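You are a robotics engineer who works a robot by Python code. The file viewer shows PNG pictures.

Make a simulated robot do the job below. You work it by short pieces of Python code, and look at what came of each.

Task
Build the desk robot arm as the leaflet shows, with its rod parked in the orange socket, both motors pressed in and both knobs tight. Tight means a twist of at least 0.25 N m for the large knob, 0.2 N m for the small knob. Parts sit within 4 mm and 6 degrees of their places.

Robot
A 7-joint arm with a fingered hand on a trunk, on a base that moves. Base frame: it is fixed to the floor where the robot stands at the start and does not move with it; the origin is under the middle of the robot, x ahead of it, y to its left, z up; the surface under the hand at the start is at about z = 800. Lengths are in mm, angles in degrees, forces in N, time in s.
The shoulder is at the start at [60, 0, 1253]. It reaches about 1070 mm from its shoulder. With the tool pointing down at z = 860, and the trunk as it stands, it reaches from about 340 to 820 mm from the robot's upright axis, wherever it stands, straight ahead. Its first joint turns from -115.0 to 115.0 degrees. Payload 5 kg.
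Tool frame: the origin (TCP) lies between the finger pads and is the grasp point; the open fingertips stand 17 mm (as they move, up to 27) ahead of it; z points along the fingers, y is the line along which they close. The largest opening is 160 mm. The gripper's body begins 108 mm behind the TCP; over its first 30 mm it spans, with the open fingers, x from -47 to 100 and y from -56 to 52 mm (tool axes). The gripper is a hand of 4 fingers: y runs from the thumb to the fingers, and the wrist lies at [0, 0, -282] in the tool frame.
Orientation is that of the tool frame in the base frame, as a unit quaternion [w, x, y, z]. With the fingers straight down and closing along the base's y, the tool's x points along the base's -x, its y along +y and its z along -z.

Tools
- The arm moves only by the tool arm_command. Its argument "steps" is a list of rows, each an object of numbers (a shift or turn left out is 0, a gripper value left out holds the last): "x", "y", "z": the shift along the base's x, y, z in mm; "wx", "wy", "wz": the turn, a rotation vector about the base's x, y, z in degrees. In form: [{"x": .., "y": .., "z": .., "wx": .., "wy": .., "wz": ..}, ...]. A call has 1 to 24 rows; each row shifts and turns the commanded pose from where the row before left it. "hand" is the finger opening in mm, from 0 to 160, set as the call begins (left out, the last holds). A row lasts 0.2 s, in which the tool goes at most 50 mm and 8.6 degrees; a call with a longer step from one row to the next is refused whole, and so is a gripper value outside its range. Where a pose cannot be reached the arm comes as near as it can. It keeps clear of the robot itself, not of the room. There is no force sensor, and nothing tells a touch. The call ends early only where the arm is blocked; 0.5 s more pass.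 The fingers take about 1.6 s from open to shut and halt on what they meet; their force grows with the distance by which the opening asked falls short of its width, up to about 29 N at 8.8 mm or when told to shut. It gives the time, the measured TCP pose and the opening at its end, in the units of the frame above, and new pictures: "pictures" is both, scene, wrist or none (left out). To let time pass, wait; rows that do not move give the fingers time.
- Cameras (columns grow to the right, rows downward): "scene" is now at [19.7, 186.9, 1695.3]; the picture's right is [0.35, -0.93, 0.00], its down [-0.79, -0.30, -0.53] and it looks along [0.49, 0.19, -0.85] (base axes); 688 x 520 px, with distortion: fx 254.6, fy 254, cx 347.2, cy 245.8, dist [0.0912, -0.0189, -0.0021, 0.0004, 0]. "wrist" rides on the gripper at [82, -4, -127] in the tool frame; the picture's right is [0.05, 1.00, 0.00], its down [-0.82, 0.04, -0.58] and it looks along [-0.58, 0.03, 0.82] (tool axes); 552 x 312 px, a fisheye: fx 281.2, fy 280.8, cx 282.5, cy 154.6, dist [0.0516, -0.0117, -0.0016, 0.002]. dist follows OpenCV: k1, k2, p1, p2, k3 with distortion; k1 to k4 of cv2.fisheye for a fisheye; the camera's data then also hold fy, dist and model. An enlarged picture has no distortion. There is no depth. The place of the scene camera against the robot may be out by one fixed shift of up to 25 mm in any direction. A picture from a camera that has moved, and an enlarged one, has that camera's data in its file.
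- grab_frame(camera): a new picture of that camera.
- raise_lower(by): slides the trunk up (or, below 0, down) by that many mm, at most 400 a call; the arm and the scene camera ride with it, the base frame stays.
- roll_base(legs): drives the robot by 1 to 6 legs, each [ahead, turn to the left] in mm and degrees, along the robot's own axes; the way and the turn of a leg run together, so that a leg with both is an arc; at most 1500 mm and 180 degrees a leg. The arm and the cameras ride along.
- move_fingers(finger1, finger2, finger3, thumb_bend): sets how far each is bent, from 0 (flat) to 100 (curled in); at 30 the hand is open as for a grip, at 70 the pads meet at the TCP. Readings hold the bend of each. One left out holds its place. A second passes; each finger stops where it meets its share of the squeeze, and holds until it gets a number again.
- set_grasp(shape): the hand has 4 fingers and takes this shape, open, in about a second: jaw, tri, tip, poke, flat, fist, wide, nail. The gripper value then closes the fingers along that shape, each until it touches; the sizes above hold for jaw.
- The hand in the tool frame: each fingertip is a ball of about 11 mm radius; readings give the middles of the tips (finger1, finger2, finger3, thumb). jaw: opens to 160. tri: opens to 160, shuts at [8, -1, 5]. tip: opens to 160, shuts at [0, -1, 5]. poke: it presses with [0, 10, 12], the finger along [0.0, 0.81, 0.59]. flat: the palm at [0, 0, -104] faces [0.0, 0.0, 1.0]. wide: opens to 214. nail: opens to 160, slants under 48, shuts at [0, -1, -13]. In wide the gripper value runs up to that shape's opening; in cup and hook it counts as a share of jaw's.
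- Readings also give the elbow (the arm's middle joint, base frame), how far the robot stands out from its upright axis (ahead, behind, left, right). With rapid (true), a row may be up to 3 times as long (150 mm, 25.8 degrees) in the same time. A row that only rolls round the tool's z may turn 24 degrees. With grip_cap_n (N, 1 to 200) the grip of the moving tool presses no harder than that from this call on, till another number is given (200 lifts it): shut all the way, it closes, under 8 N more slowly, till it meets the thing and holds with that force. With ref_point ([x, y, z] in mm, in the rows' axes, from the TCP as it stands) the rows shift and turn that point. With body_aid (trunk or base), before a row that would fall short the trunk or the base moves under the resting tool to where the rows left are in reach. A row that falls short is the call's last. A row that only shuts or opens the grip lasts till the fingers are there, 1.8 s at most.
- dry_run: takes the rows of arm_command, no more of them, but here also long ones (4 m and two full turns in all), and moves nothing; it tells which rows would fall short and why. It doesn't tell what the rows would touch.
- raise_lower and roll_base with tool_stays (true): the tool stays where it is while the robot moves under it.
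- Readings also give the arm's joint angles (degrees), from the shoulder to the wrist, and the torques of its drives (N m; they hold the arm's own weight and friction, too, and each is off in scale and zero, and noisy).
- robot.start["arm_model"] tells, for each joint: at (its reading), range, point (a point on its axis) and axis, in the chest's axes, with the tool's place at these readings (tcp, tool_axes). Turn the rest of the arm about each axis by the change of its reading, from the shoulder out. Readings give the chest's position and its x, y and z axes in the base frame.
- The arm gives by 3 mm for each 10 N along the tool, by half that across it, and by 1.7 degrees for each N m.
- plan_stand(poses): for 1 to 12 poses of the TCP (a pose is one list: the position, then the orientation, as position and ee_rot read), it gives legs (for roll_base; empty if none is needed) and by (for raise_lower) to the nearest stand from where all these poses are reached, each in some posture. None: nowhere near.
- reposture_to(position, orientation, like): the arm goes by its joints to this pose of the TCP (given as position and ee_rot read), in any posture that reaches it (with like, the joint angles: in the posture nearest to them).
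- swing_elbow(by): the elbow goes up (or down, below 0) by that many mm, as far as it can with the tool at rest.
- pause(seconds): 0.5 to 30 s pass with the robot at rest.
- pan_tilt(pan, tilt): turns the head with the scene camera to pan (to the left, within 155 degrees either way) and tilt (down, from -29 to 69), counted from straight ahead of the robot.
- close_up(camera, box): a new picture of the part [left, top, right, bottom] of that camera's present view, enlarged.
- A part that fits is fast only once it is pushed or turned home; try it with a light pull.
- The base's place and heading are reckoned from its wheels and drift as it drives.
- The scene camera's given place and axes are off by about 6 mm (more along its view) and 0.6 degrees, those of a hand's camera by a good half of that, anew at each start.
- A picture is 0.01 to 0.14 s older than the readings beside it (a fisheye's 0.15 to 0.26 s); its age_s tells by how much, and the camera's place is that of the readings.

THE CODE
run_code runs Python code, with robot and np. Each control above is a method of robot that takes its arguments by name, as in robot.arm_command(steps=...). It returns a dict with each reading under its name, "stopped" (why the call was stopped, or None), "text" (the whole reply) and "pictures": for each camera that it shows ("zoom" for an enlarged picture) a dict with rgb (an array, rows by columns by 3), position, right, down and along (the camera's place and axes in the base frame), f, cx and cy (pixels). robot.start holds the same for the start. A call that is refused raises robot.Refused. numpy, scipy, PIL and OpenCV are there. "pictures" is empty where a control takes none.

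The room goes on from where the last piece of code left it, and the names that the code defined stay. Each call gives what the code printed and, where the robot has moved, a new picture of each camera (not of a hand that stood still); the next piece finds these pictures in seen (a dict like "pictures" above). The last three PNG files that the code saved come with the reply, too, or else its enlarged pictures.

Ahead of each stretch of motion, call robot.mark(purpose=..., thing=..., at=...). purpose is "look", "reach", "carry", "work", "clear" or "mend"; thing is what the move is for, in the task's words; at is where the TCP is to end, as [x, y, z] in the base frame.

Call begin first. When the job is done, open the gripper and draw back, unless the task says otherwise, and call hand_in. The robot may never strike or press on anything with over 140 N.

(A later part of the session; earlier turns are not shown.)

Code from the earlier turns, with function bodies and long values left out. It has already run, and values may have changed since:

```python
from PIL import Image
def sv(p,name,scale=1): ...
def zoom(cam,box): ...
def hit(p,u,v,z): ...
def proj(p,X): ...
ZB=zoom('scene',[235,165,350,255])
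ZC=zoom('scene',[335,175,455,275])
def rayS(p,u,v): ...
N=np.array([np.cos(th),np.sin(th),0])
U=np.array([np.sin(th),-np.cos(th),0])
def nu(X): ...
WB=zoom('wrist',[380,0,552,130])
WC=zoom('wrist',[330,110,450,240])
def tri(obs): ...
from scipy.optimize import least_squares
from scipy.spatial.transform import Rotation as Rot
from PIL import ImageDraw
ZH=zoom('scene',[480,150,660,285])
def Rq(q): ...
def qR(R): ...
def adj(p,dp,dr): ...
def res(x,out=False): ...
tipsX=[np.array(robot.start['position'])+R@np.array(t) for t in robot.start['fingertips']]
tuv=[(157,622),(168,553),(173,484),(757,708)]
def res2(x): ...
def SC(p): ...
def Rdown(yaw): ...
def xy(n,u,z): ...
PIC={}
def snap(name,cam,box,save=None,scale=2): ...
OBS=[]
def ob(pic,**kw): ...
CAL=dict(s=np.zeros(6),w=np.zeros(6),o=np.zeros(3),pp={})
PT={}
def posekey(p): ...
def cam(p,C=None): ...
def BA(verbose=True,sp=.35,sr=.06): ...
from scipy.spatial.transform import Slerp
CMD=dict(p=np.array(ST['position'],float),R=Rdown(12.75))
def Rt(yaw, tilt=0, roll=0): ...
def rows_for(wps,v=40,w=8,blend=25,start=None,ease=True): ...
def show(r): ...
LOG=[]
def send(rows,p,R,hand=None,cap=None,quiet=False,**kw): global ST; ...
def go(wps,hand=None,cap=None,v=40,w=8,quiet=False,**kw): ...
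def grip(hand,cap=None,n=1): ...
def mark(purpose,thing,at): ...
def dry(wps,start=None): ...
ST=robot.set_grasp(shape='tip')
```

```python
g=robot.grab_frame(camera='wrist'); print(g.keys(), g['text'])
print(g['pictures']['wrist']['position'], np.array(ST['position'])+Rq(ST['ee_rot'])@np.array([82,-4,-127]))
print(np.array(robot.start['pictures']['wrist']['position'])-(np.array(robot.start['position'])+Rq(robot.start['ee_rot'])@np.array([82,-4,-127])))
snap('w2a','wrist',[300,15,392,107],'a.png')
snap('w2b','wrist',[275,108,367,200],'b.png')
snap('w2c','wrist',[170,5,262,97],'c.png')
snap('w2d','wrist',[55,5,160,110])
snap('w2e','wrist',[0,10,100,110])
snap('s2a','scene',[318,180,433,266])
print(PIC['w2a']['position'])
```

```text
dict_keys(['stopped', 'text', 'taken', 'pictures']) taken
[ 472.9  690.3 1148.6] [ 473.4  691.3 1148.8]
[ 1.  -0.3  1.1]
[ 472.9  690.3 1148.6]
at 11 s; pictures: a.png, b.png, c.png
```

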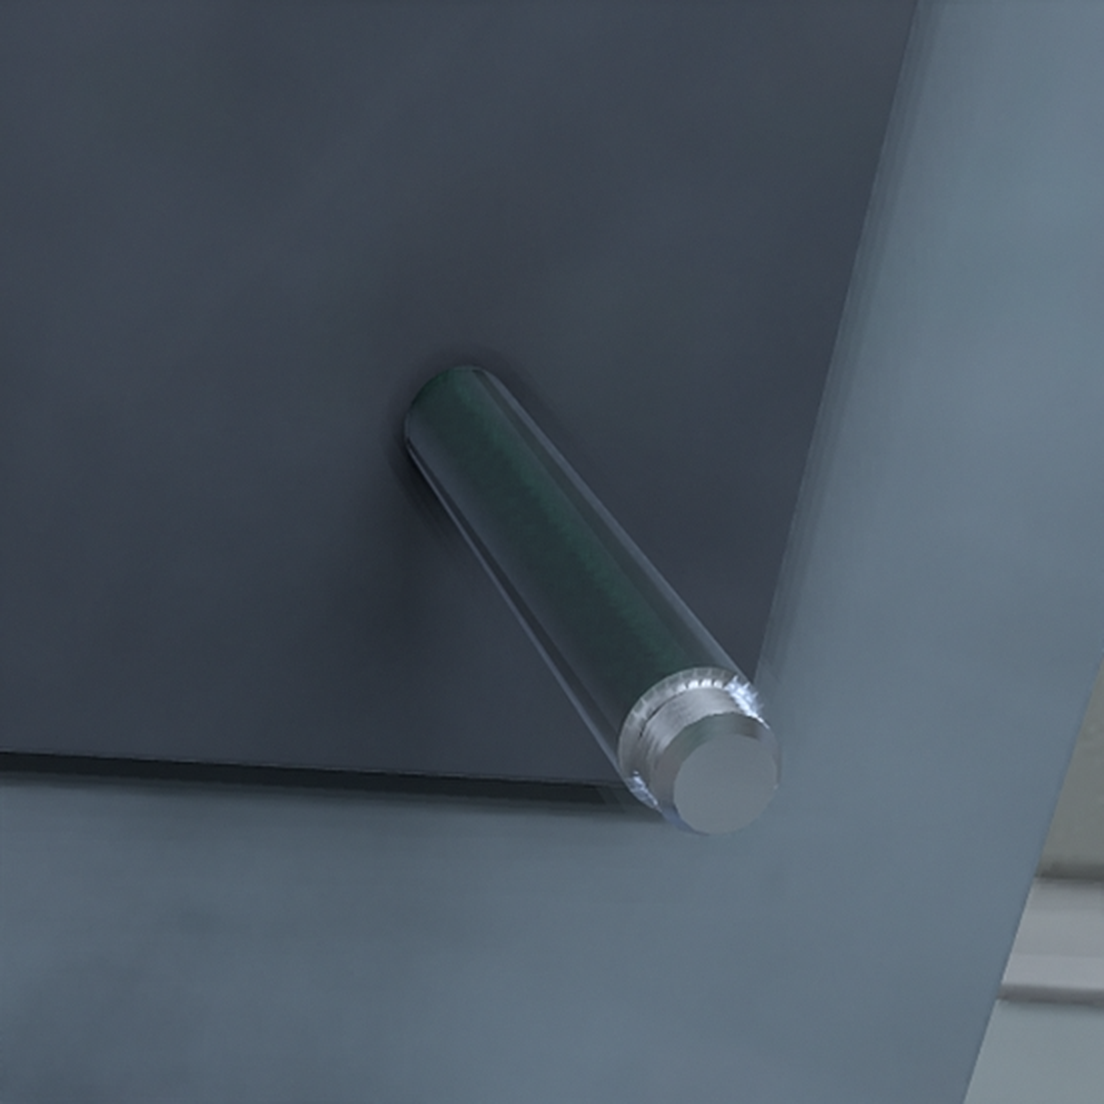

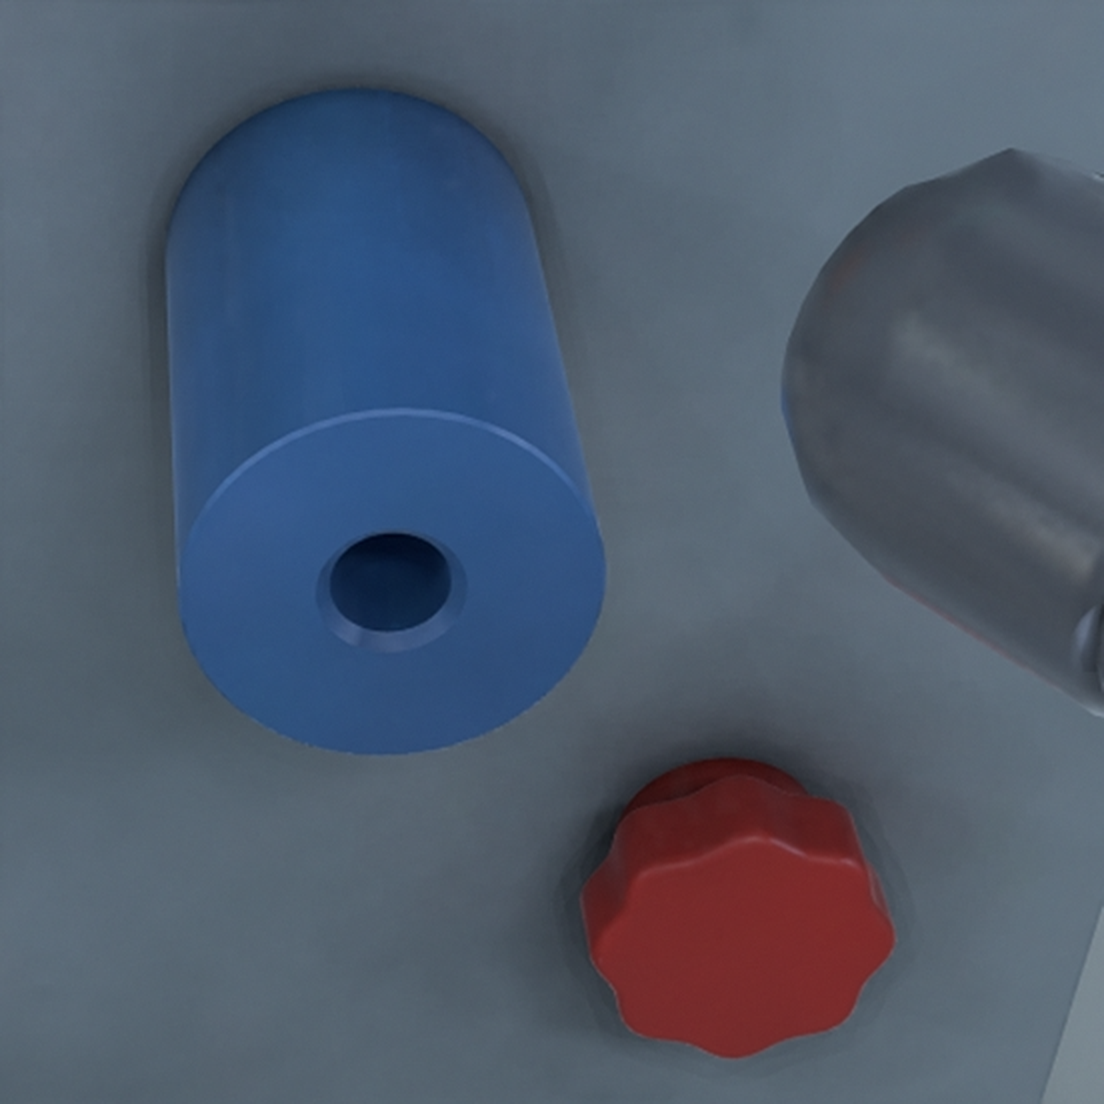

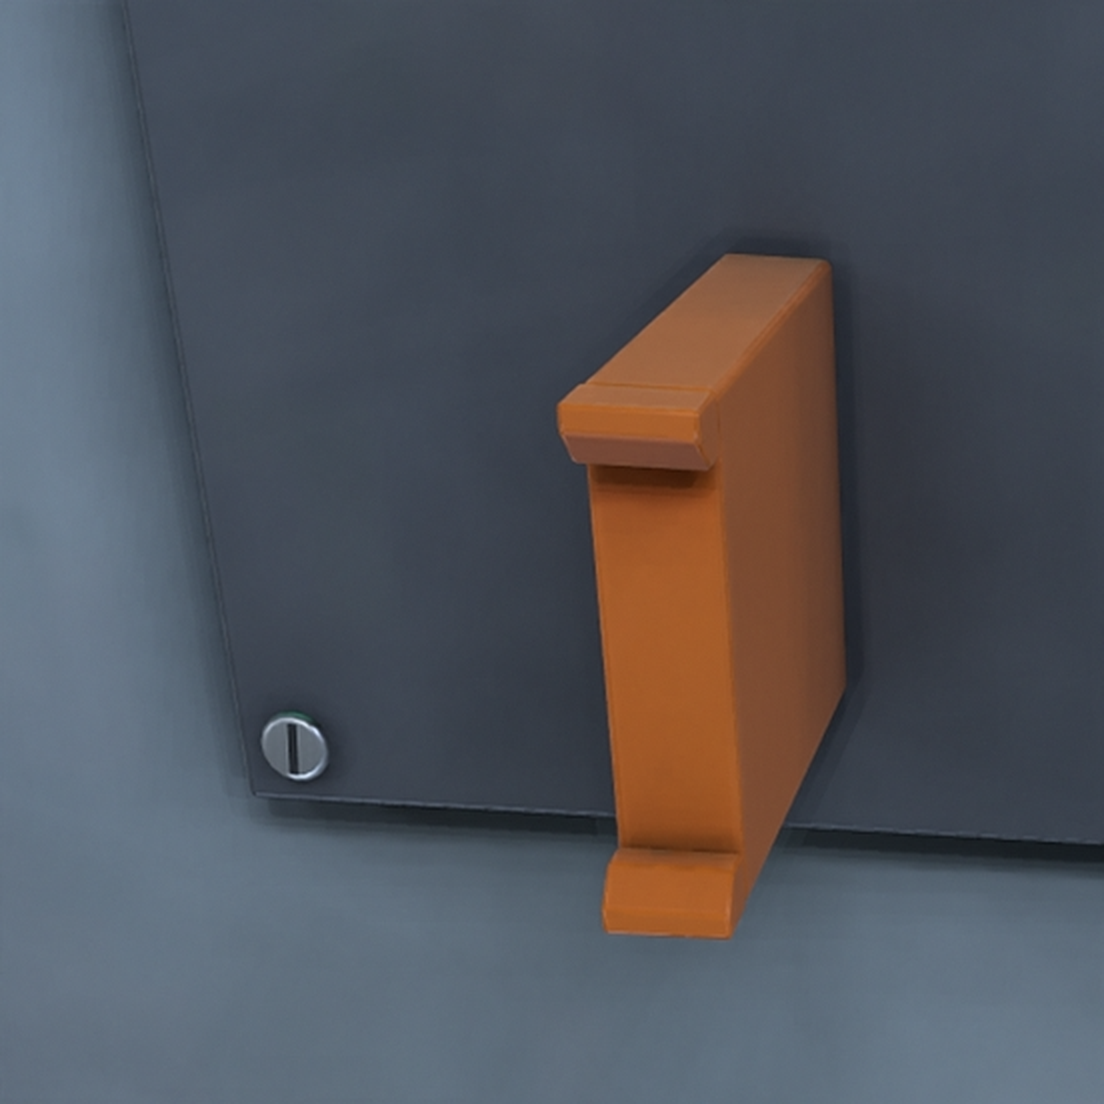

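```python
sv(PIC['w2d'],'a.png',2); sv(PIC['w2e'],'b.png',2); sv(PIC['s2a'],'c.png',2)
```

```text
at 11 s; pictures: a.png, b.png, c.png
```

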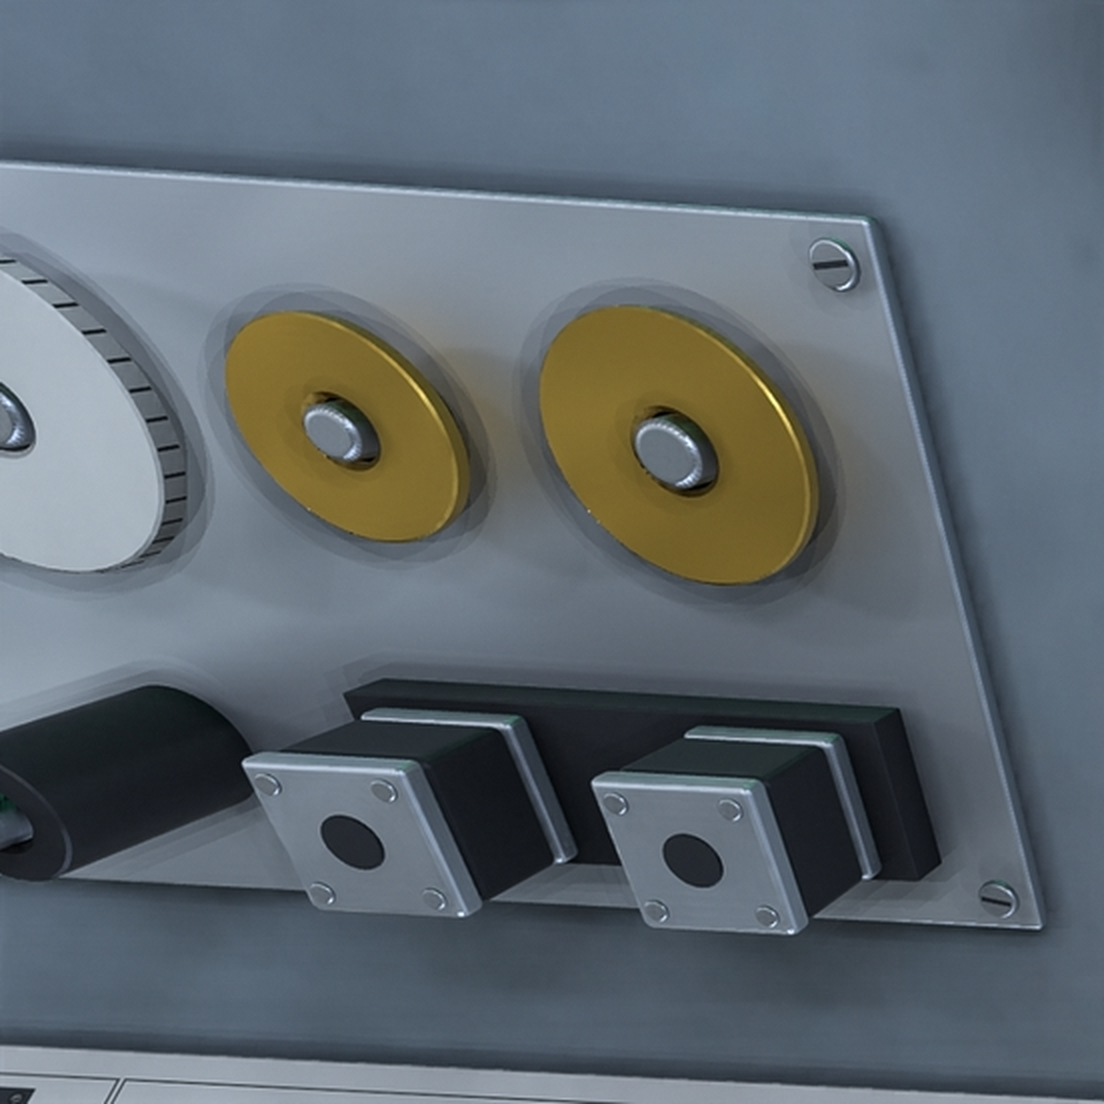

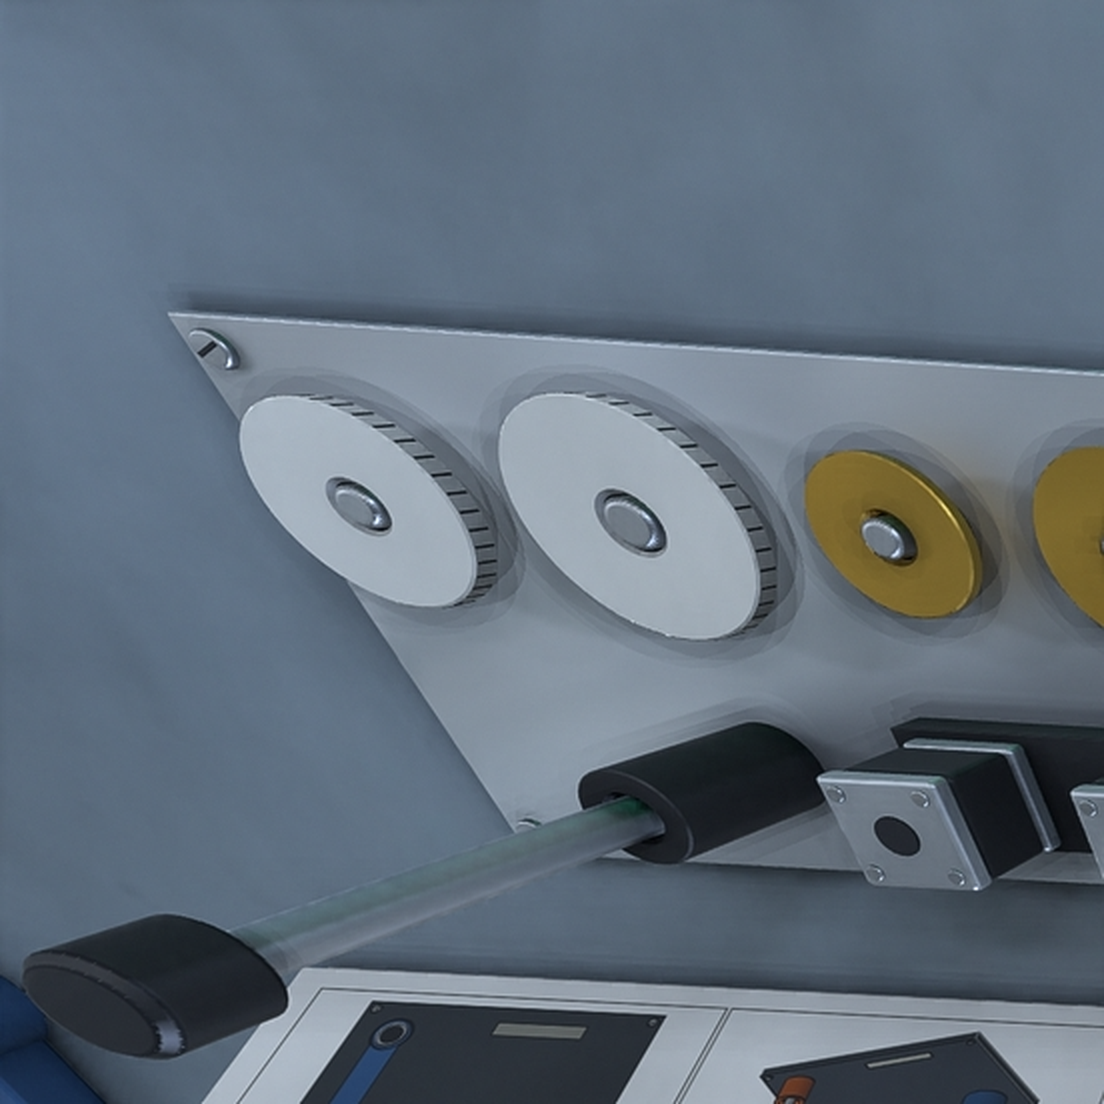

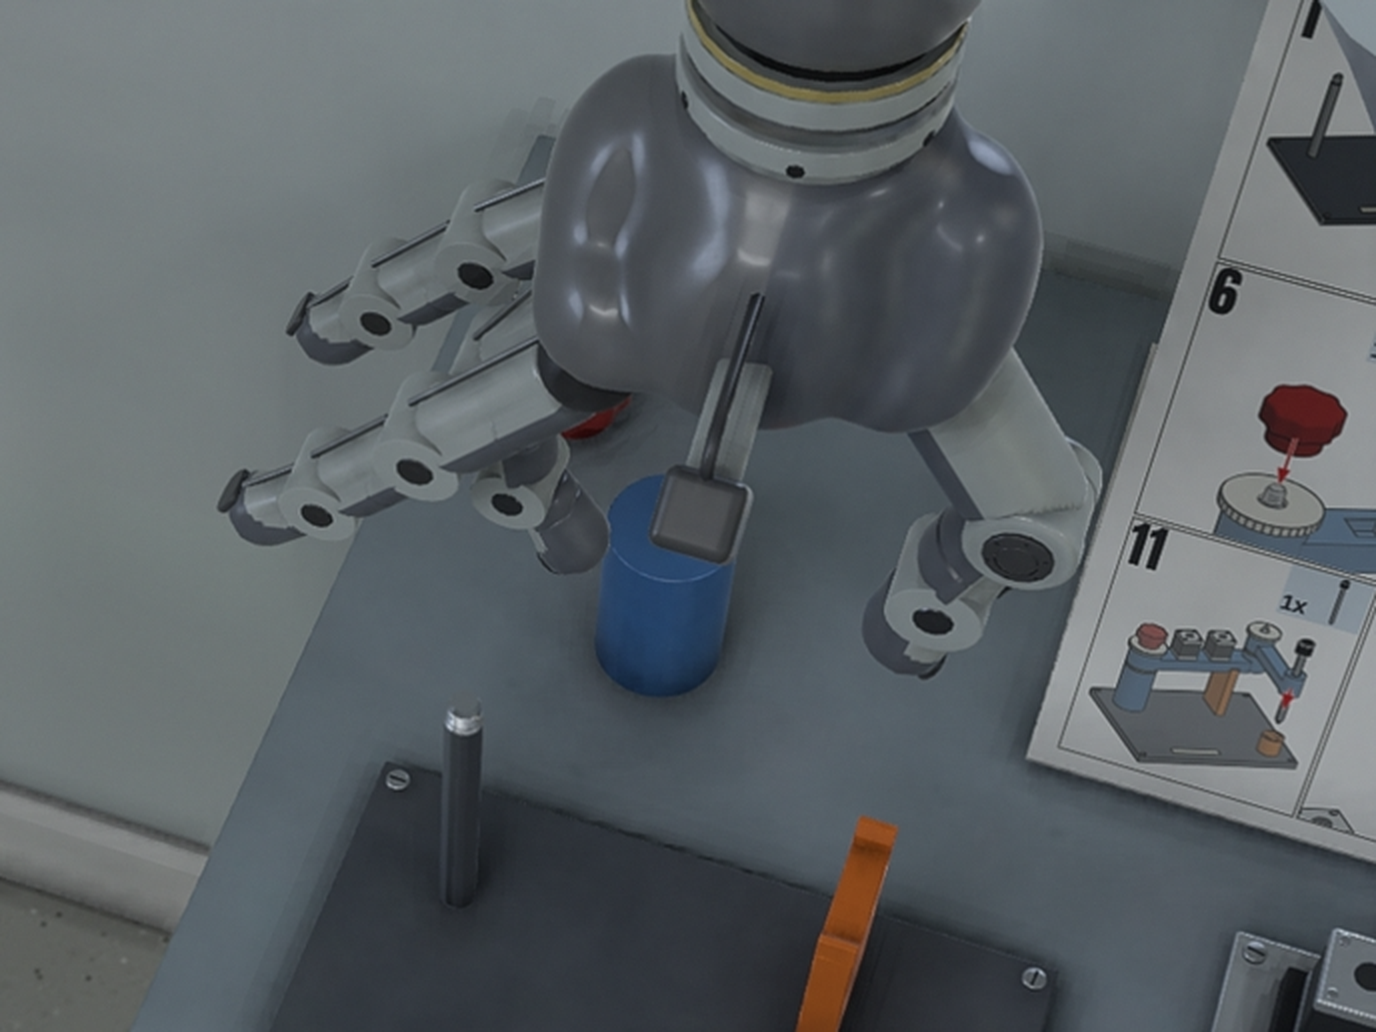

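```python
ob('w2a',post=(725,784))
ob('w2b',colh=(392,591),red=(742,950))
ob('w2c',pBR=(294,748),cr1=(700,407),cr2=(560,402),cr3=(731,938),cr4=(606,933))
ob('w2d',tFL=(831,266),tBL=(996,900),peg1=(668,450),peg2=(333,432),m1=(692,860),m2=(352,842))
ob('w2e',tFR=(209,349),peg4=(356,506),peg3=(627,521),peg2=(884,537),m2=(897,836),rod=(92,1003))
ob('s1c',red=(436,250)); ob('ZB',red=(439,144))
ob('s1a',cr1=(819,430),cr2=(857,439),cr3=(860,313),cr4=(897,321))
ob('w1b',cr1=(521,468),cr3=(433,634))
BA(sp=.8,sr=.1)
```

```text
cost 53.82734573568156 n 154
s [-14.09   2.89   1.06  -0.81  -0.53   0.33] w [ 2.18 -1.94  0.8   0.02  0.03  0.18] +- [1.5  1.31 2.29 0.15 0.12 0.14] o [ 1.01 -4.03 -0.13]
scene [  19.7  186.9 1695.3] [-0.7  -0.36  0.28 -0.01  0.06 -0.03]
scene [ 111.2  518.  1695.3] [ 0.55  0.53 -0.29  0.03 -0.02  0.03]
wrist [ 439.1 -100.9 1270.9] [ 0.53  0.6   0.39  0.11  0.02 -0.06]
wrist [ 472.9  690.3 1148.6] [-0.3   0.03  0.12 -0.19  0.    0.16]
wrist [ 584.6  329.7 1272.1] [-0.24 -0.56 -0.75  0.06 -0.05 -0.09]
  resid s1a post [ 0.32 -4.03]
  resid s1a cr1 [-0.99  7.42]
  resid s1a cr2 [-3.72  0.93]
tFL [537.9 527.  814.6] [ 647.4 -384.6] +- [2.1 1.4 2.4]
tBL [648.  552.6 814.6] [ 760.4 -383.4] +- [2.3 1.4 2.4]
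peg1 [572.5 504.4 827.9] [ 675.7 -354.5] +- [2.1 1.4 2.3]
peg2 [585.5 449.4 827.7] [ 675.2 -298. ] +- [2.2 1.4 2.3]
m1 [632.6 518.4 858. ] [ 737.3 -353.8] +- [2.2 1.4 2.3]
m2 [646.2 460.3 858. ] [ 736.8 -294.2] +- [2.2 1.4 2.3]
pBR [597.9 607.1 819.2] [ 724.7 -448.3] +- [2.2 1.4 2.4]
pFR [432.2 568.7 819.2] [ 554.6 -450.2] +- [2.1 1.5 2.4]
pFL [383.3 780.  819.1] [ 557.1 -667. ] +- [2.2 1.7 2.4]
pBL [548.9 818.7 819.1] [ 727.2 -665.4] +- [2.3 1.7 2.4]
colh [649.5 776.7 876.9] [ 814.9 -600.8] +- [2.3 1.6 2.4]
post [524.2 779.1 932. ] [ 693.8 -632.8] +- [2.2 1.6 2.3]
sock [448.3 598.1 844.9] [ 577.2 -475. ] +- [2.1 1.5 2.4]
hub [540.4 113.8 834.6] [552.   17.4] +- [2.5 1.9 2.5]
pin [486.2 263.  877.2] [ 534.6 -140.4] +- [2.2 1.7 2.3]
tFR [590.8 300.3 814.4] [ 645.1 -151.9] +- [2.3 1.6 2.4]
tBR [700.8 326.  814.5] [ 758.1 -150.7] +- [2.4 1.6 2.4]
peg3 [598.2 393.1 828.8] [ 674.3 -240.2] +- [2.2 1.5 2.3]
peg4 [612.3 333.2 828.4] [ 673.8 -178.7] +- [2.2 1.5 2.4]
rod [661.  395.2 956.3] [ 735.8 -227.4] +- [2.1 1.4 2.1]
yk [701.8 132.6 827. ] [713.2  37.3] +- [2.7 1.9 2.6]
fa1 [815.3 129.9 832.8] [822.8  66.9] +- [3.  2.  2.8]
fa2 [926.2 151.3 841.5] [935.7  72.4] +- [3.3 2.1 2.9]
red [724.7 855.8 826.8] [ 906.8 -659.8] +- [3.3 2.3 3.6]
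cr1 [528.5 658.3 899.7] [ 669.4 -514.4] +- [2.1 1.4 2.3]
cr2 [529.8 648.2 906.5] [ 668.2 -504.3] +- [2.1 1.4 2.5]
cr3 [572.7 668.6 900.4] [ 714.8 -513.9] +- [2.1 1.4 2.3]
cr4 [575.2 657.5 901.3] [ 714.6 -502.6] +- [2.2 1.4 2.6]
at 11 s; pictures: none, as the robot has not moved
```

```python
def V(x,y,z): return np.array([x,y,z],float)
def up(p,dz): return np.array(p,float)+V(0,0,dz)
def atz(p,z): return V(p[0],p[1],z)
c=PT['colh']; R=Rt(0)
tgt=atz(c,868)+R@V(0,1.7,0)-V(0,2.0,0)
r=go([(atz(tgt,945)-N*15,R),(atz(tgt,905),R,25),(tgt,R,15)])
snap('w3a','wrist',[200,60,365,225],'a.png')
snap('s3a','scene',[318,180,433,266],'b.png')
```

```text
t 14.0 stop None pos [648.1, 776.8, 866.5] nu [ 813.64 -601.2 ] err [-0.97  0.46 -1.5 ] rot err [ 0.13 -0.1  -0.15] open 70.1
  tips [[30.2, 120.3, -12.2], [0.0, 45.1, 5.7], [-30.5, 125.3, -14.8], [-0.2, -48.6, 3.9]] 
  q [-39.3, 58.3, -12.8, 82.8, 4.5, 47.2, -83.5] tq [0.28, -28.72, -1.21, -7.14, 0.21, -0.15, -0.05] chest z 1252.8
at 14 s; pictures: scene, wrist, a.png, b.png
```

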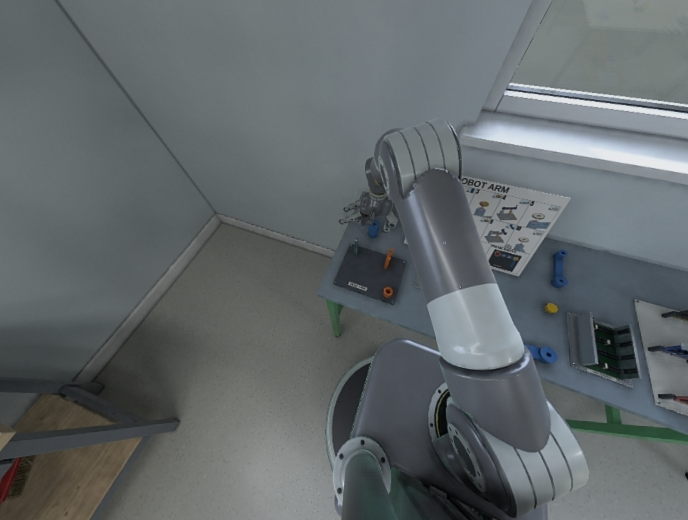

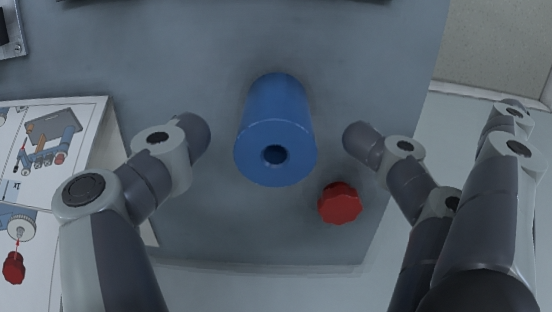

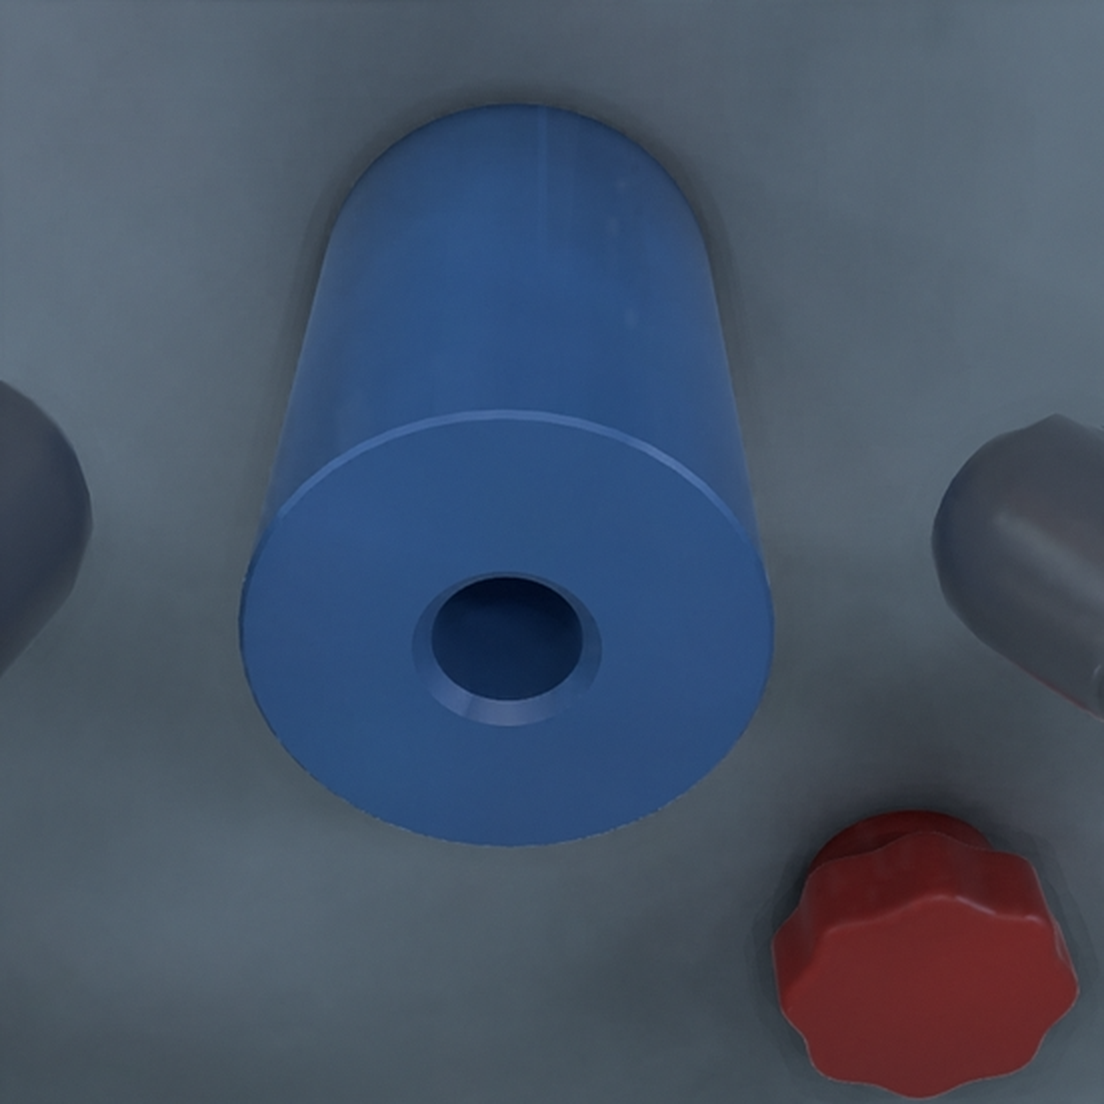

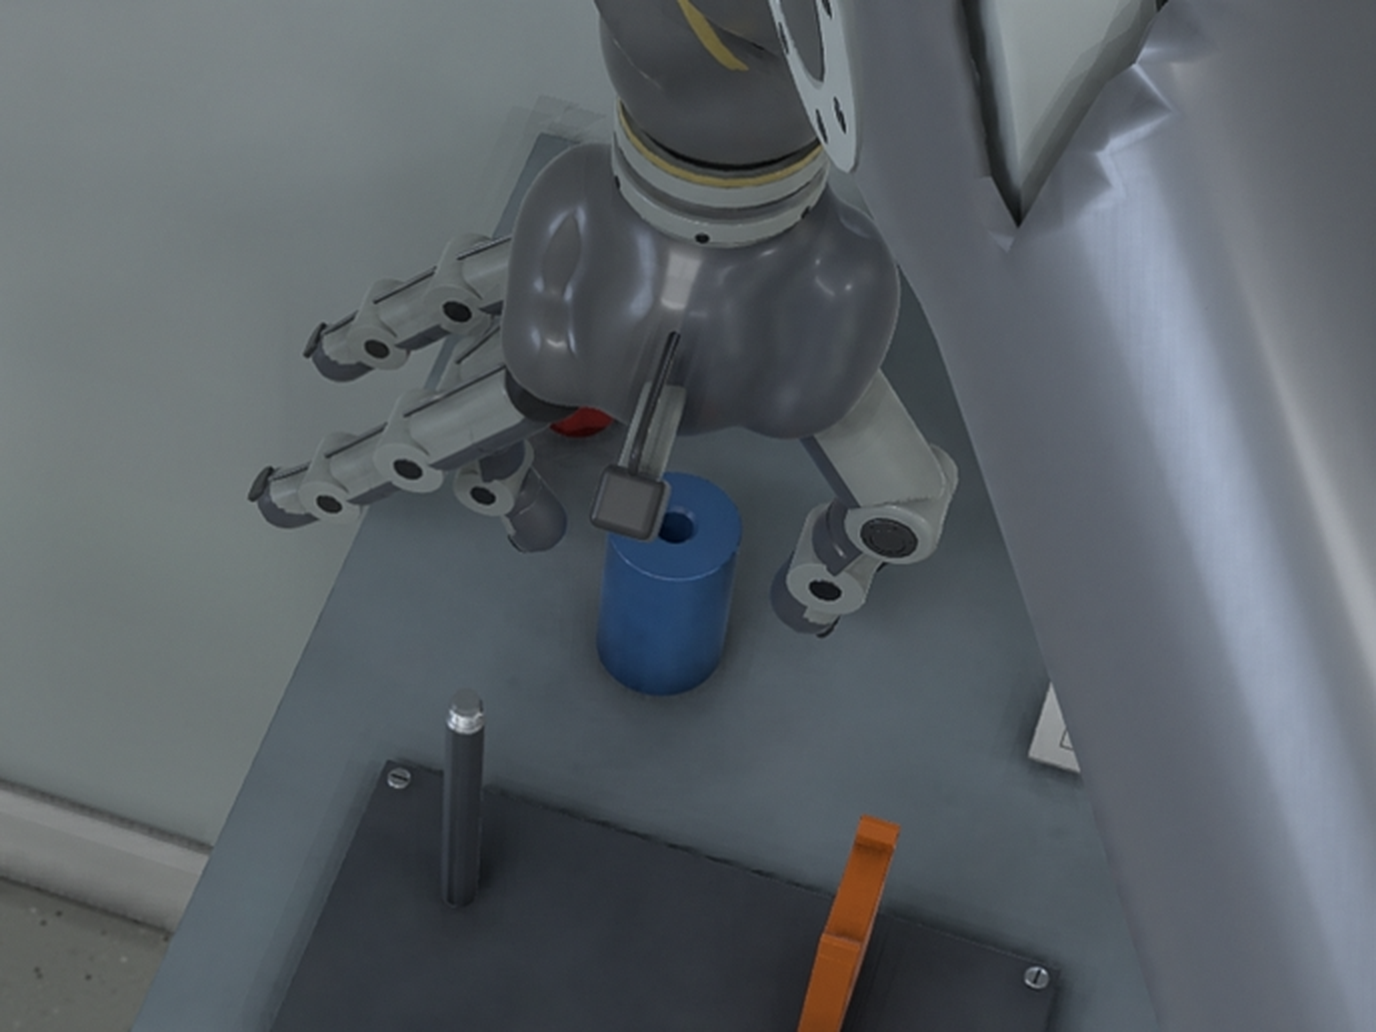

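```python
from scipy.ndimage import map_coordinates, gaussian_filter
def circ(c,r,angs,ax=None):
    a=np.radians(angs); e1,e2=N,-U
    if ax is not None:
        ax=ax/np.linalg.norm(ax); e1=N-ax*(N@ax); e1/=np.linalg.norm(e1); e2=np.cross(ax,e1)
    return c+r*(np.cos(a)[:,None]*e1+np.sin(a)[:,None]*e2)
def edges(p,c,r,angs,k=6,ax=None,sig=1.0):
    P=proj(p,circ(c,r,angs,ax)); Tn=proj(p,circ(c,r,angs+.5,ax))-P; Tn/=np.linalg.norm(Tn,axis=1)[:,None]; nn=np.stack([Tn[:,1],-Tn[:,0]],1)
    im=gaussian_filter(p['rgb'].astype(float),(sig,sig,0)); s=np.arange(-k,k+.01,.25); out=[]
    H,W=im.shape[:2]
    for q,n_,t_,a in zip(P,nn,Tn,angs):
        if not(k<q[0]<W-k and k<q[1]<H-k): continue
        prof=0
        for tt in(-2,0,2):
            xy_=q+tt*t_+s[:,None]*n_; prof=prof+np.stack([map_coordinates(im[...,ch],[xy_[:,1],xy_[:,0]],order=1) for ch in range(3)],1)/3
        g=np.linalg.norm(np.gradient(prof,axis=0),axis=1); i=int(np.argmax(g))
        if 1<i<len(s)-2 and g[i]>.25:
            w=np.clip(g[max(0,i-5):i+6]-.6*g[i],0,None); out.append((a,*(q+n_*(w@s[max(0,i-5):i+6]/w.sum()))))
    return np.array(out)
def fitcirc(views,c,r,free='xyzr',ks=(10,5,3),ax=None,verbose=True):
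    # views: list of (camera dict, angle array); angle 0 = away from robot, 90 = left
    c=np.array(c,float); x=np.array([*c,r]); idx=['xyzr'.index(ch) for ch in free]
    for k in ks:
        E=[(p,edges(p,x[:3],x[3],np.array(a,float),k,ax)) for p,a in views]
        def f(y):
            z=x.copy(); z[idx]=y; rr=[]
            for p,e in E:
                if len(e)==0: continue
                P=proj(p,circ(z[:3],z[3],e[:,0],ax)); Tn=proj(p,circ(z[:3],z[3],e[:,0]+.5,ax))-P; Tn/=np.linalg.norm(Tn,axis=1)[:,None]
                d=e[:,1:]-P; rr.append(d[:,0]*Tn[:,1]-d[:,1]*Tn[:,0])
            return np.concatenate(rr)
        s=least_squares(f,x[idx],loss='cauchy',f_scale=.7); x[idx]=s.x
    if verbose: print('circle',x[:3].round(2).tolist(),'nu',nu(x[:3])[:2].round(2).tolist(),'r %.2f'%x[3],'med res %.2f'%np.median(abs(s.fun)),'n',len(s.fun))
    return x[:3],x[3]
def overlay(p,name,circles=(),pts=(),balls=(),lines=(),scale=2):
    im=Image.fromarray(p['rgb']); im=im.resize((im.width*scale,im.height*scale),Image.LANCZOS); d=ImageDraw.Draw(im)
    S=lambda X: proj(p,X)*scale+(scale-1)/2
    for cc in circles:
        for u,v in S(circ(np.array(cc[0]),cc[1],np.arange(0,360,5.),cc[2] if len(cc)>2 else None)): d.ellipse([u-1,v-1,u+1,v+1],fill='lime')
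    for X in pts:
        u,v=S(X); d.line([u-7,v,u+7,v],fill='red'); d.line([u,v-7,u,v+7],fill='red')
    for X,r_ in balls:
        dd=X-p['position']; L=np.linalg.norm(dd)
        for u,v in S(circ(X-dd/L*r_*r_/L,r_*np.sqrt(1-r_*r_/L/L),np.arange(0,360,5.),dd)): d.ellipse([u-1,v-1,u+1,v+1],fill='yellow')
    for a,b in lines: d.line([tuple(S(a)),tuple(S(b))],fill='cyan')
    im.save(name)
ALL=np.arange(0,360,4.)
def toolpose(p):
    # tool pose implied by the (corrected) wrist camera pose
    q=cam(p); A=np.stack([q['right'],q['down'],q['along']],1); R=A@HE['A'].T; return q['position']-R@HE['p'],R
def he_update():
    As=[];ps=[];seen_=set()
    for k,p in PIC.items():
        if p['cam']!='wrist' or posekey(p) in seen_: continue
        seen_.add(posekey(p)); q=cam(p,dict(CAL,pp={},o=np.zeros(3))); R=Rq(p['st']['ee_rot'])
        As.append(R.T@np.stack([q['right'],q['down'],q['along']],1)); ps.append(R.T@(q['position']-np.array(p['st']['position'])))
    HE['A']=Rot.from_matrix(np.array(As)).mean().as_matrix(); HE['p']=np.mean(ps,0); return np.array(ps)
HE={}; print(he_update())
ob('w3a',colh=(507,649),red=(926,994))
BA(sp=.8,sr=.1,verbose=False); print(CAL['w'],PT['colh'],PT['post'],PT['red'],[v for v in CAL['pp'].values()])
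p3=cam(PIC['w3a']);p2=cam(PIC['w2b'])
far=np.arange(-100,101,4.)
for p in(p2,p3): ct,rc=fitcirc([(p,far)],PT['colh'],21,'xyr',ks=(14,6,3))
ct,rc=fitcirc([(p2,far),(p3,far)],PT['colh'],21,ks=(14,6,3))
cb,_=fitcirc([(p2,np.arange(115,246,4.)),(p3,np.arange(115,246,4.))],atz(ct,810),rc,'z',ks=(16,6,3))
ch,rh=fitcirc([(p2,ALL),(p3,ALL)],up(ct,-1.5),6,'zr',ks=(6,3))
snap('w3b','wrist',[150,70,410,200]); pb=cam(PIC['w3b']); he_update(); tp,tR=toolpose(PIC['w3b'])
print('tool',tp,'col in tool',tR.T@(ct-tp))
overlay(pb,'a.png',[(ct,rc),(cb,rc),(ch,rh)],balls=[(tp+tR@np.array(ST['fingertips'][i]),11) for i in(1,3)],scale=3)
```

```text
[[  82.4   -0.  -125.6]
 [  82.3   -2.2 -126.3]
 [  83.9   -2.7 -125. ]
 [  82.4   -0.9 -126.9]]
[ 2.1 -2.   0.9  0.   0.   0.2] [650.1 777.  876.1] [524.6 779.4 931.3] [726.5 856.7 824.5] [array([-0.7, -0.3,  0.3, -0. ,  0.1, -0. ]), array([ 0.6,  0.5, -0.3,  0. , -0. ,  0. ]), array([ 0.5,  0.5,  0.3,  0.1,  0. , -0.1]), array([-0.1,  0.3, -0.2, -0.2,  0. ,  0.1]), array([-0.2, -0. ,  0.4,  0. , -0. ,  0. ]), array([-0.2, -0.8, -0.8,  0. , -0. , -0.1])]
circle [649.69, 776.57, 876.05] nu [815.13, -600.61] r 21.86 med res 0.07 n 50
circle [649.89, 776.87, 876.05] nu [815.39, -600.85] r 21.75 med res 0.08 n 51
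circle [650.31, 776.94, 875.34] nu [815.82, -600.81] r 21.88 med res 0.34 n 101
circle [650.31, 776.94, 806.3] nu [815.82, -600.81] r 21.88 med res 0.59 n 64
circle [650.31, 776.94, 874.4] nu [815.82, -600.81] r 6.23 med res 0.42 n 180
tool [648.2 777.4 868. ] col in tool [-1.9 -0.9 -7.4]
at 14 s; pictures: a.png
```

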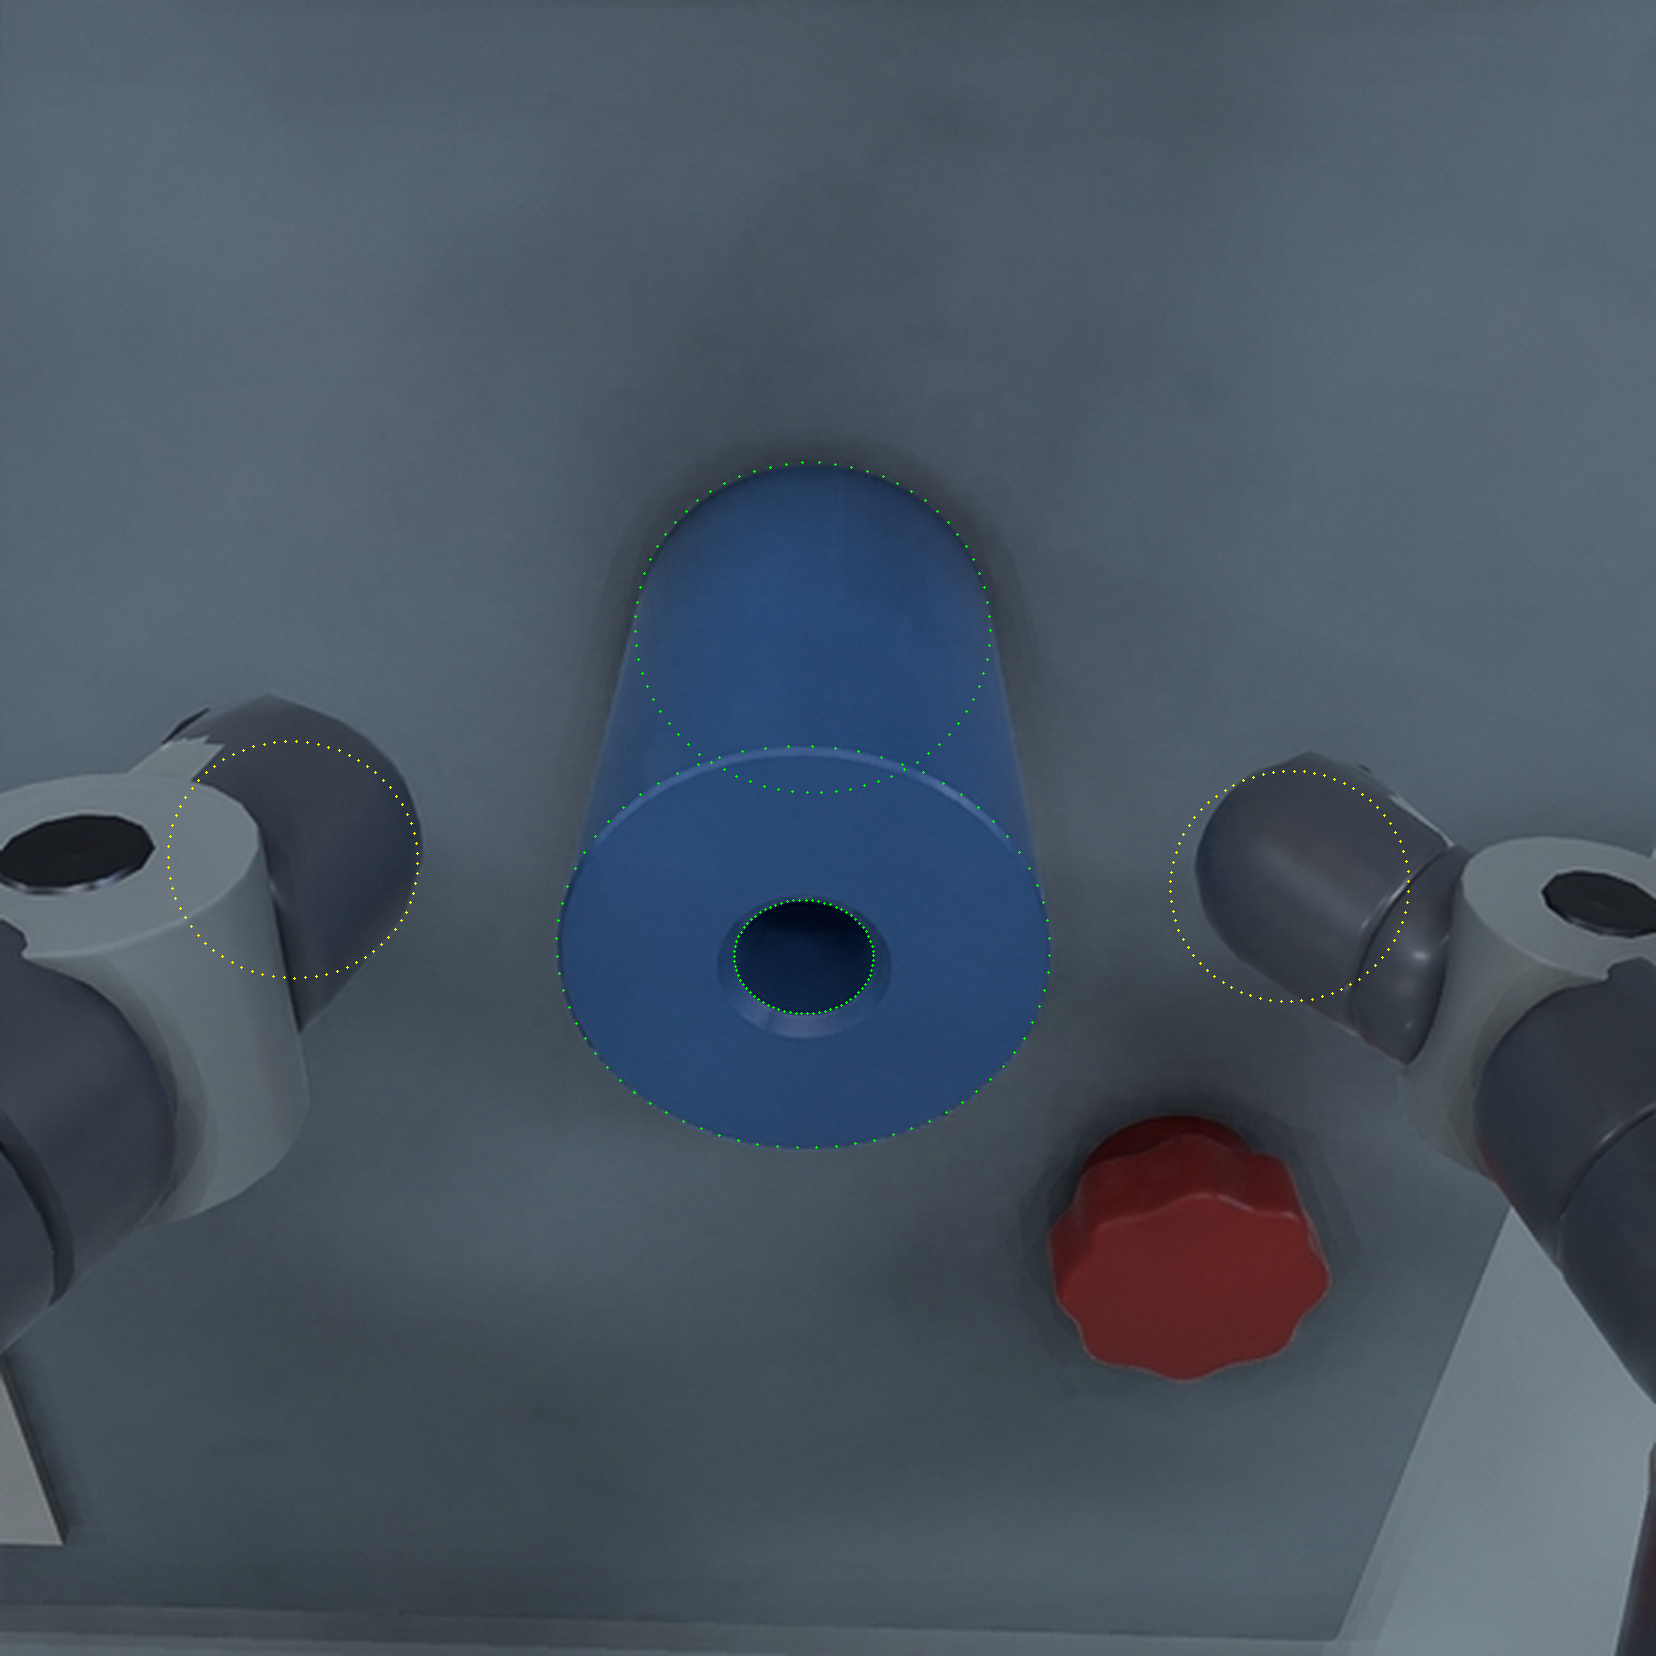

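```python
def nominal_he():
    As=[];ps=[];s_=set()
    for k,p in PIC.items():
        if p['cam']!='wrist' or posekey(p) in s_: continue
        s_.add(posekey(p)); R=Rq(p['st']['ee_rot']); As.append(R.T@np.stack([p['right'],p['down'],p['along']],1)); ps.append(R.T@(p['position']-np.array(p['st']['position'])))
    return np.mean(ps,0),Rot.from_matrix(np.array(As)).mean().as_matrix()
print(nominal_he())
HP0=V(82,-4,-127)
TIPOBS=[('w3b',V(0,45.1,5.7),(1296/3,868/3)),('w3b',V(-.2,-48.6,3.9),(287/3,835/3))]
def toolcam(p,w=None):
    w=CAL['w'] if w is None else w
    A=HA0@Rot.from_rotvec(np.radians(w[3:])).as_matrix(); q=dict(p); q.update(position=HP0+HA0@w[:3],right=A[:,0],down=A[:,1],along=A[:,2]); return q
def he_update():
    q=toolcam({}); HE['p']=q['position']; HE['A']=np.stack([q['right'],q['down'],q['along']],1)
EXTRA=[]
def BA(verbose=True,sp=.8,sr=.1,show_pts=True):
    global HA0
    HA0=nominal_he()[1]
    names=[n for n in dict.fromkeys(o[1] for o in OBS) if len({posekey(PIC[o[0]]) for o in OBS if o[1]==n})>1]
    O=[o for o in OBS if o[1] in names]; pics=sorted({o[0] for o in O}|{'ZH'}); keys=sorted({posekey(PIC[k]) for k in pics})
    for n in names:
        if n not in PT: PT[n]=tri([(cam(PIC[o[0]]),o[2],o[3]) for o in O if o[1]==n])[0]
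    xi=np.concatenate([CAL['s'],CAL['w'],CAL['o']]+[CAL['pp'].get(k,np.zeros(6)) for k in keys]+[PT[n] for n in names])
    def un(x):
        C=dict(s=x[:6],w=x[6:12],o=x[12:15],pp={k:x[15+6*i:21+6*i] for i,k in enumerate(keys)})
        return C,x[15+6*len(keys):].reshape(-1,3)
    grp={k:(np.array([names.index(o[1]) for o in O if o[0]==k],int),np.array([o[2:] for o in O if o[0]==k])) for k in pics if k!='ZH'}
    def f(x):
        C,P=un(x); r=[]
        for k,(ii,uv) in grp.items():
            c=cam(PIC[k],C); r.append(((proj(c,P[ii])-uv)/0.7).ravel())
        c=cam(PIC['ZH'],dict(C,o=np.zeros(3)))
        for X,uv in zip(tipsX,tuv): r.append((proj(c,X)*2-np.array(uv))/6)
        for k,X,uv in TIPOBS: r.append((proj(toolcam(PIC[k],C['w']),X)-np.array(uv))/PIC[k]['f']*160/0.7)
        r+=[x[:3]/15,x[3:6]/.5,x[6:9]/2.5,x[9:12]/.3,x[12:14]/15,x[14:15]/1.5]
        for k in keys: r+=[C['pp'][k][:3]/(sp*(1.5 if k[0]=='scene' else 1)),C['pp'][k][3:]/sr]
        for g in(('pFL','pFR','pBL','pBR'),('tFL','tFR','tBL','tBR'),('m1','m2')):
            zz=np.array([P[names.index(n),2] for n in g]); r.append((zz-zz.mean())/.2)
        for fn in EXTRA: r.append(np.atleast_1d(fn(dict(zip(names,P)))))
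        return np.concatenate(r)
    s=least_squares(f,xi,loss='soft_l1',f_scale=2.,x_scale='jac')
    C,P=un(s.x); CAL.update(C); PT.update(zip(names,P)); he_update()
    sd=np.sqrt(np.diag(np.linalg.inv(s.jac.T@s.jac)))
    if verbose:
        np.set_printoptions(precision=2)
        print('cost',round(s.cost,1),'n',len(s.fun)-len(xi)); print('s',C['s'],'w',C['w'],'+-',sd[6:12])
        for k in keys: print(k[0],np.array(k[1:]),C['pp'][k])
        for o in O:
            e=proj(cam(PIC[o[0]]),PT[o[1]])-np.array(o[2:])
            if np.hypot(*e)>1.8: print('  resid',o[0],o[1],e*2)
        np.set_printoptions(precision=1)
        if show_pts:
            for i,n in enumerate(names): print(n,PT[n],nu(PT[n])[:2])
OBS[:]=[o for o in OBS if not(o[0]=='s1a' and o[1] in('cr1','cr2'))]
ob('s1a',post=(464,200))
BA()
tp,tR=toolpose(PIC['w3b']); print('tool',tp,CMD['p'],'col in tool',tR.T@(PT['colh']-tp))
```

```text
(array([  81.5,   -3.6, -127.7]), array([[ 0.1, -0.8, -0.6],
       [ 1. ,  0. ,  0. ],
       [-0. , -0.6,  0.8]]))
cost 41.4 n 159
s [-13.13   1.52   2.52  -0.78  -0.53   0.32] w [ 2.24  0.3   2.88 -0.04  0.04  0.15] +- [0.56 0.58 1.3  0.14 0.11 0.13]
scene [  19.7  186.9 1695.3] [-1.63 -0.56  0.14 -0.01  0.05 -0.03]
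scene [ 111.2  518.  1695.3] [ 1.32  0.96 -0.16  0.03 -0.01  0.03]
wrist [ 439.1 -100.9 1270.9] [ 0.    0.31  0.17  0.09  0.07 -0.04]
wrist [ 472.9  690.3 1148.6] [-0.2   0.3  -0.31 -0.22 -0.01  0.12]
wrist [569.7 754.6 995. ] [-0.2  -0.04  0.43  0.04 -0.02  0.02]
wrist [ 584.6  329.7 1272.1] [-0.12 -0.7  -0.93  0.06 -0.05 -0.12]
tFL [541.3 528.  813.7] [ 651.  -384.7]
tBL [651.5 553.6 813.6] [ 764.  -383.6]
peg1 [575.9 505.4 827. ] [ 679.2 -354.6]
peg2 [588.9 450.3 826.8] [ 678.8 -298. ]
m1 [636.  519.4 857.1] [ 740.9 -354. ]
m2 [649.6 461.3 857.1] [ 740.4 -294.3]
pBR [601.4 608.2 818.2] [ 728.3 -448.5]
pFR [435.5 569.7 818.2] [ 558.  -450.3]
pFL [386.6 781.1 818.1] [ 560.6 -667.3]
pBL [552.3 820.  818.2] [ 730.8 -665.8]
colh [652.9 778.  876. ] [ 818.6 -601.2]
post [527.5 780.3 931.2] [ 697.3 -633.2]
sock [451.6 599.1 843.9] [ 580.7 -475.1]
hub [543.8 114.5 833.7] [555.5  17.6]
pin [489.6 263.8 876.2] [ 538.1 -140.4]
tFR [594.2 301.1 813.5] [ 648.6 -151.8]
tBR [704.4 326.8 813.6] [ 761.8 -150.7]
peg3 [601.7 393.9 827.9] [ 677.8 -240.2]
peg4 [615.8 334.  827.5] [ 677.4 -178.6]
rod [664.3 396.1 955.5] [ 739.2 -227.5]
yk [705.2 133.4 826.5] [716.7  37.5]
fa1 [818.5 130.6 832.5] [826.1  67. ]
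fa2 [929.2 152.  841.3] [938.8  72.4]
red [729.2 857.7 824.6] [ 911.6 -660.6]
cr1 [531.8 659.4 898.5] [ 672.9 -514.7]
cr3 [576.1 669.8 899.5] [ 718.3 -514.3]
cr4 [578.6 658.6 900.2] [ 718.1 -502.9]
tool [648.6 778.  868.7] [649.1 776.3 868. ] col in tool [-4.2 -1.  -7.2]
at 14 s; pictures: none, as the robot has not moved
```

```python
R=Rt(0)
r=go([(CMD['p']+R@V(-4.2,0.5,0),R)],hand=54,quiet=True)
r=grip(0,cap=18)
snap('w4a','wrist',[200,60,365,225],'a.png')
snap('w4b','wrist',[150,70,410,200],'b.png')
```

```text
t 16.0 stop None pos [653.2, 778.8, 867.6] nu [ 819.07 -601.94] err [ 0.16  0.97 -0.4 ] rot err [ 0.01 -0.11 -0.15] open 38.5
  tips [[29.4, 109.7, -3.1], [-0.3, 28.8, 6.0], [-29.8, 106.0, -0.2], [0.1, -30.8, 4.4]] 
  q [-39.0, 58.8, -12.8, 81.8, 4.2, 47.8, -83.7] tq [0.01, -29.18, -1.44, -7.37, 0.09, -0.01, -0.06] chest z 1252.8
at 16 s; pictures: scene, wrist, a.png, b.png
```

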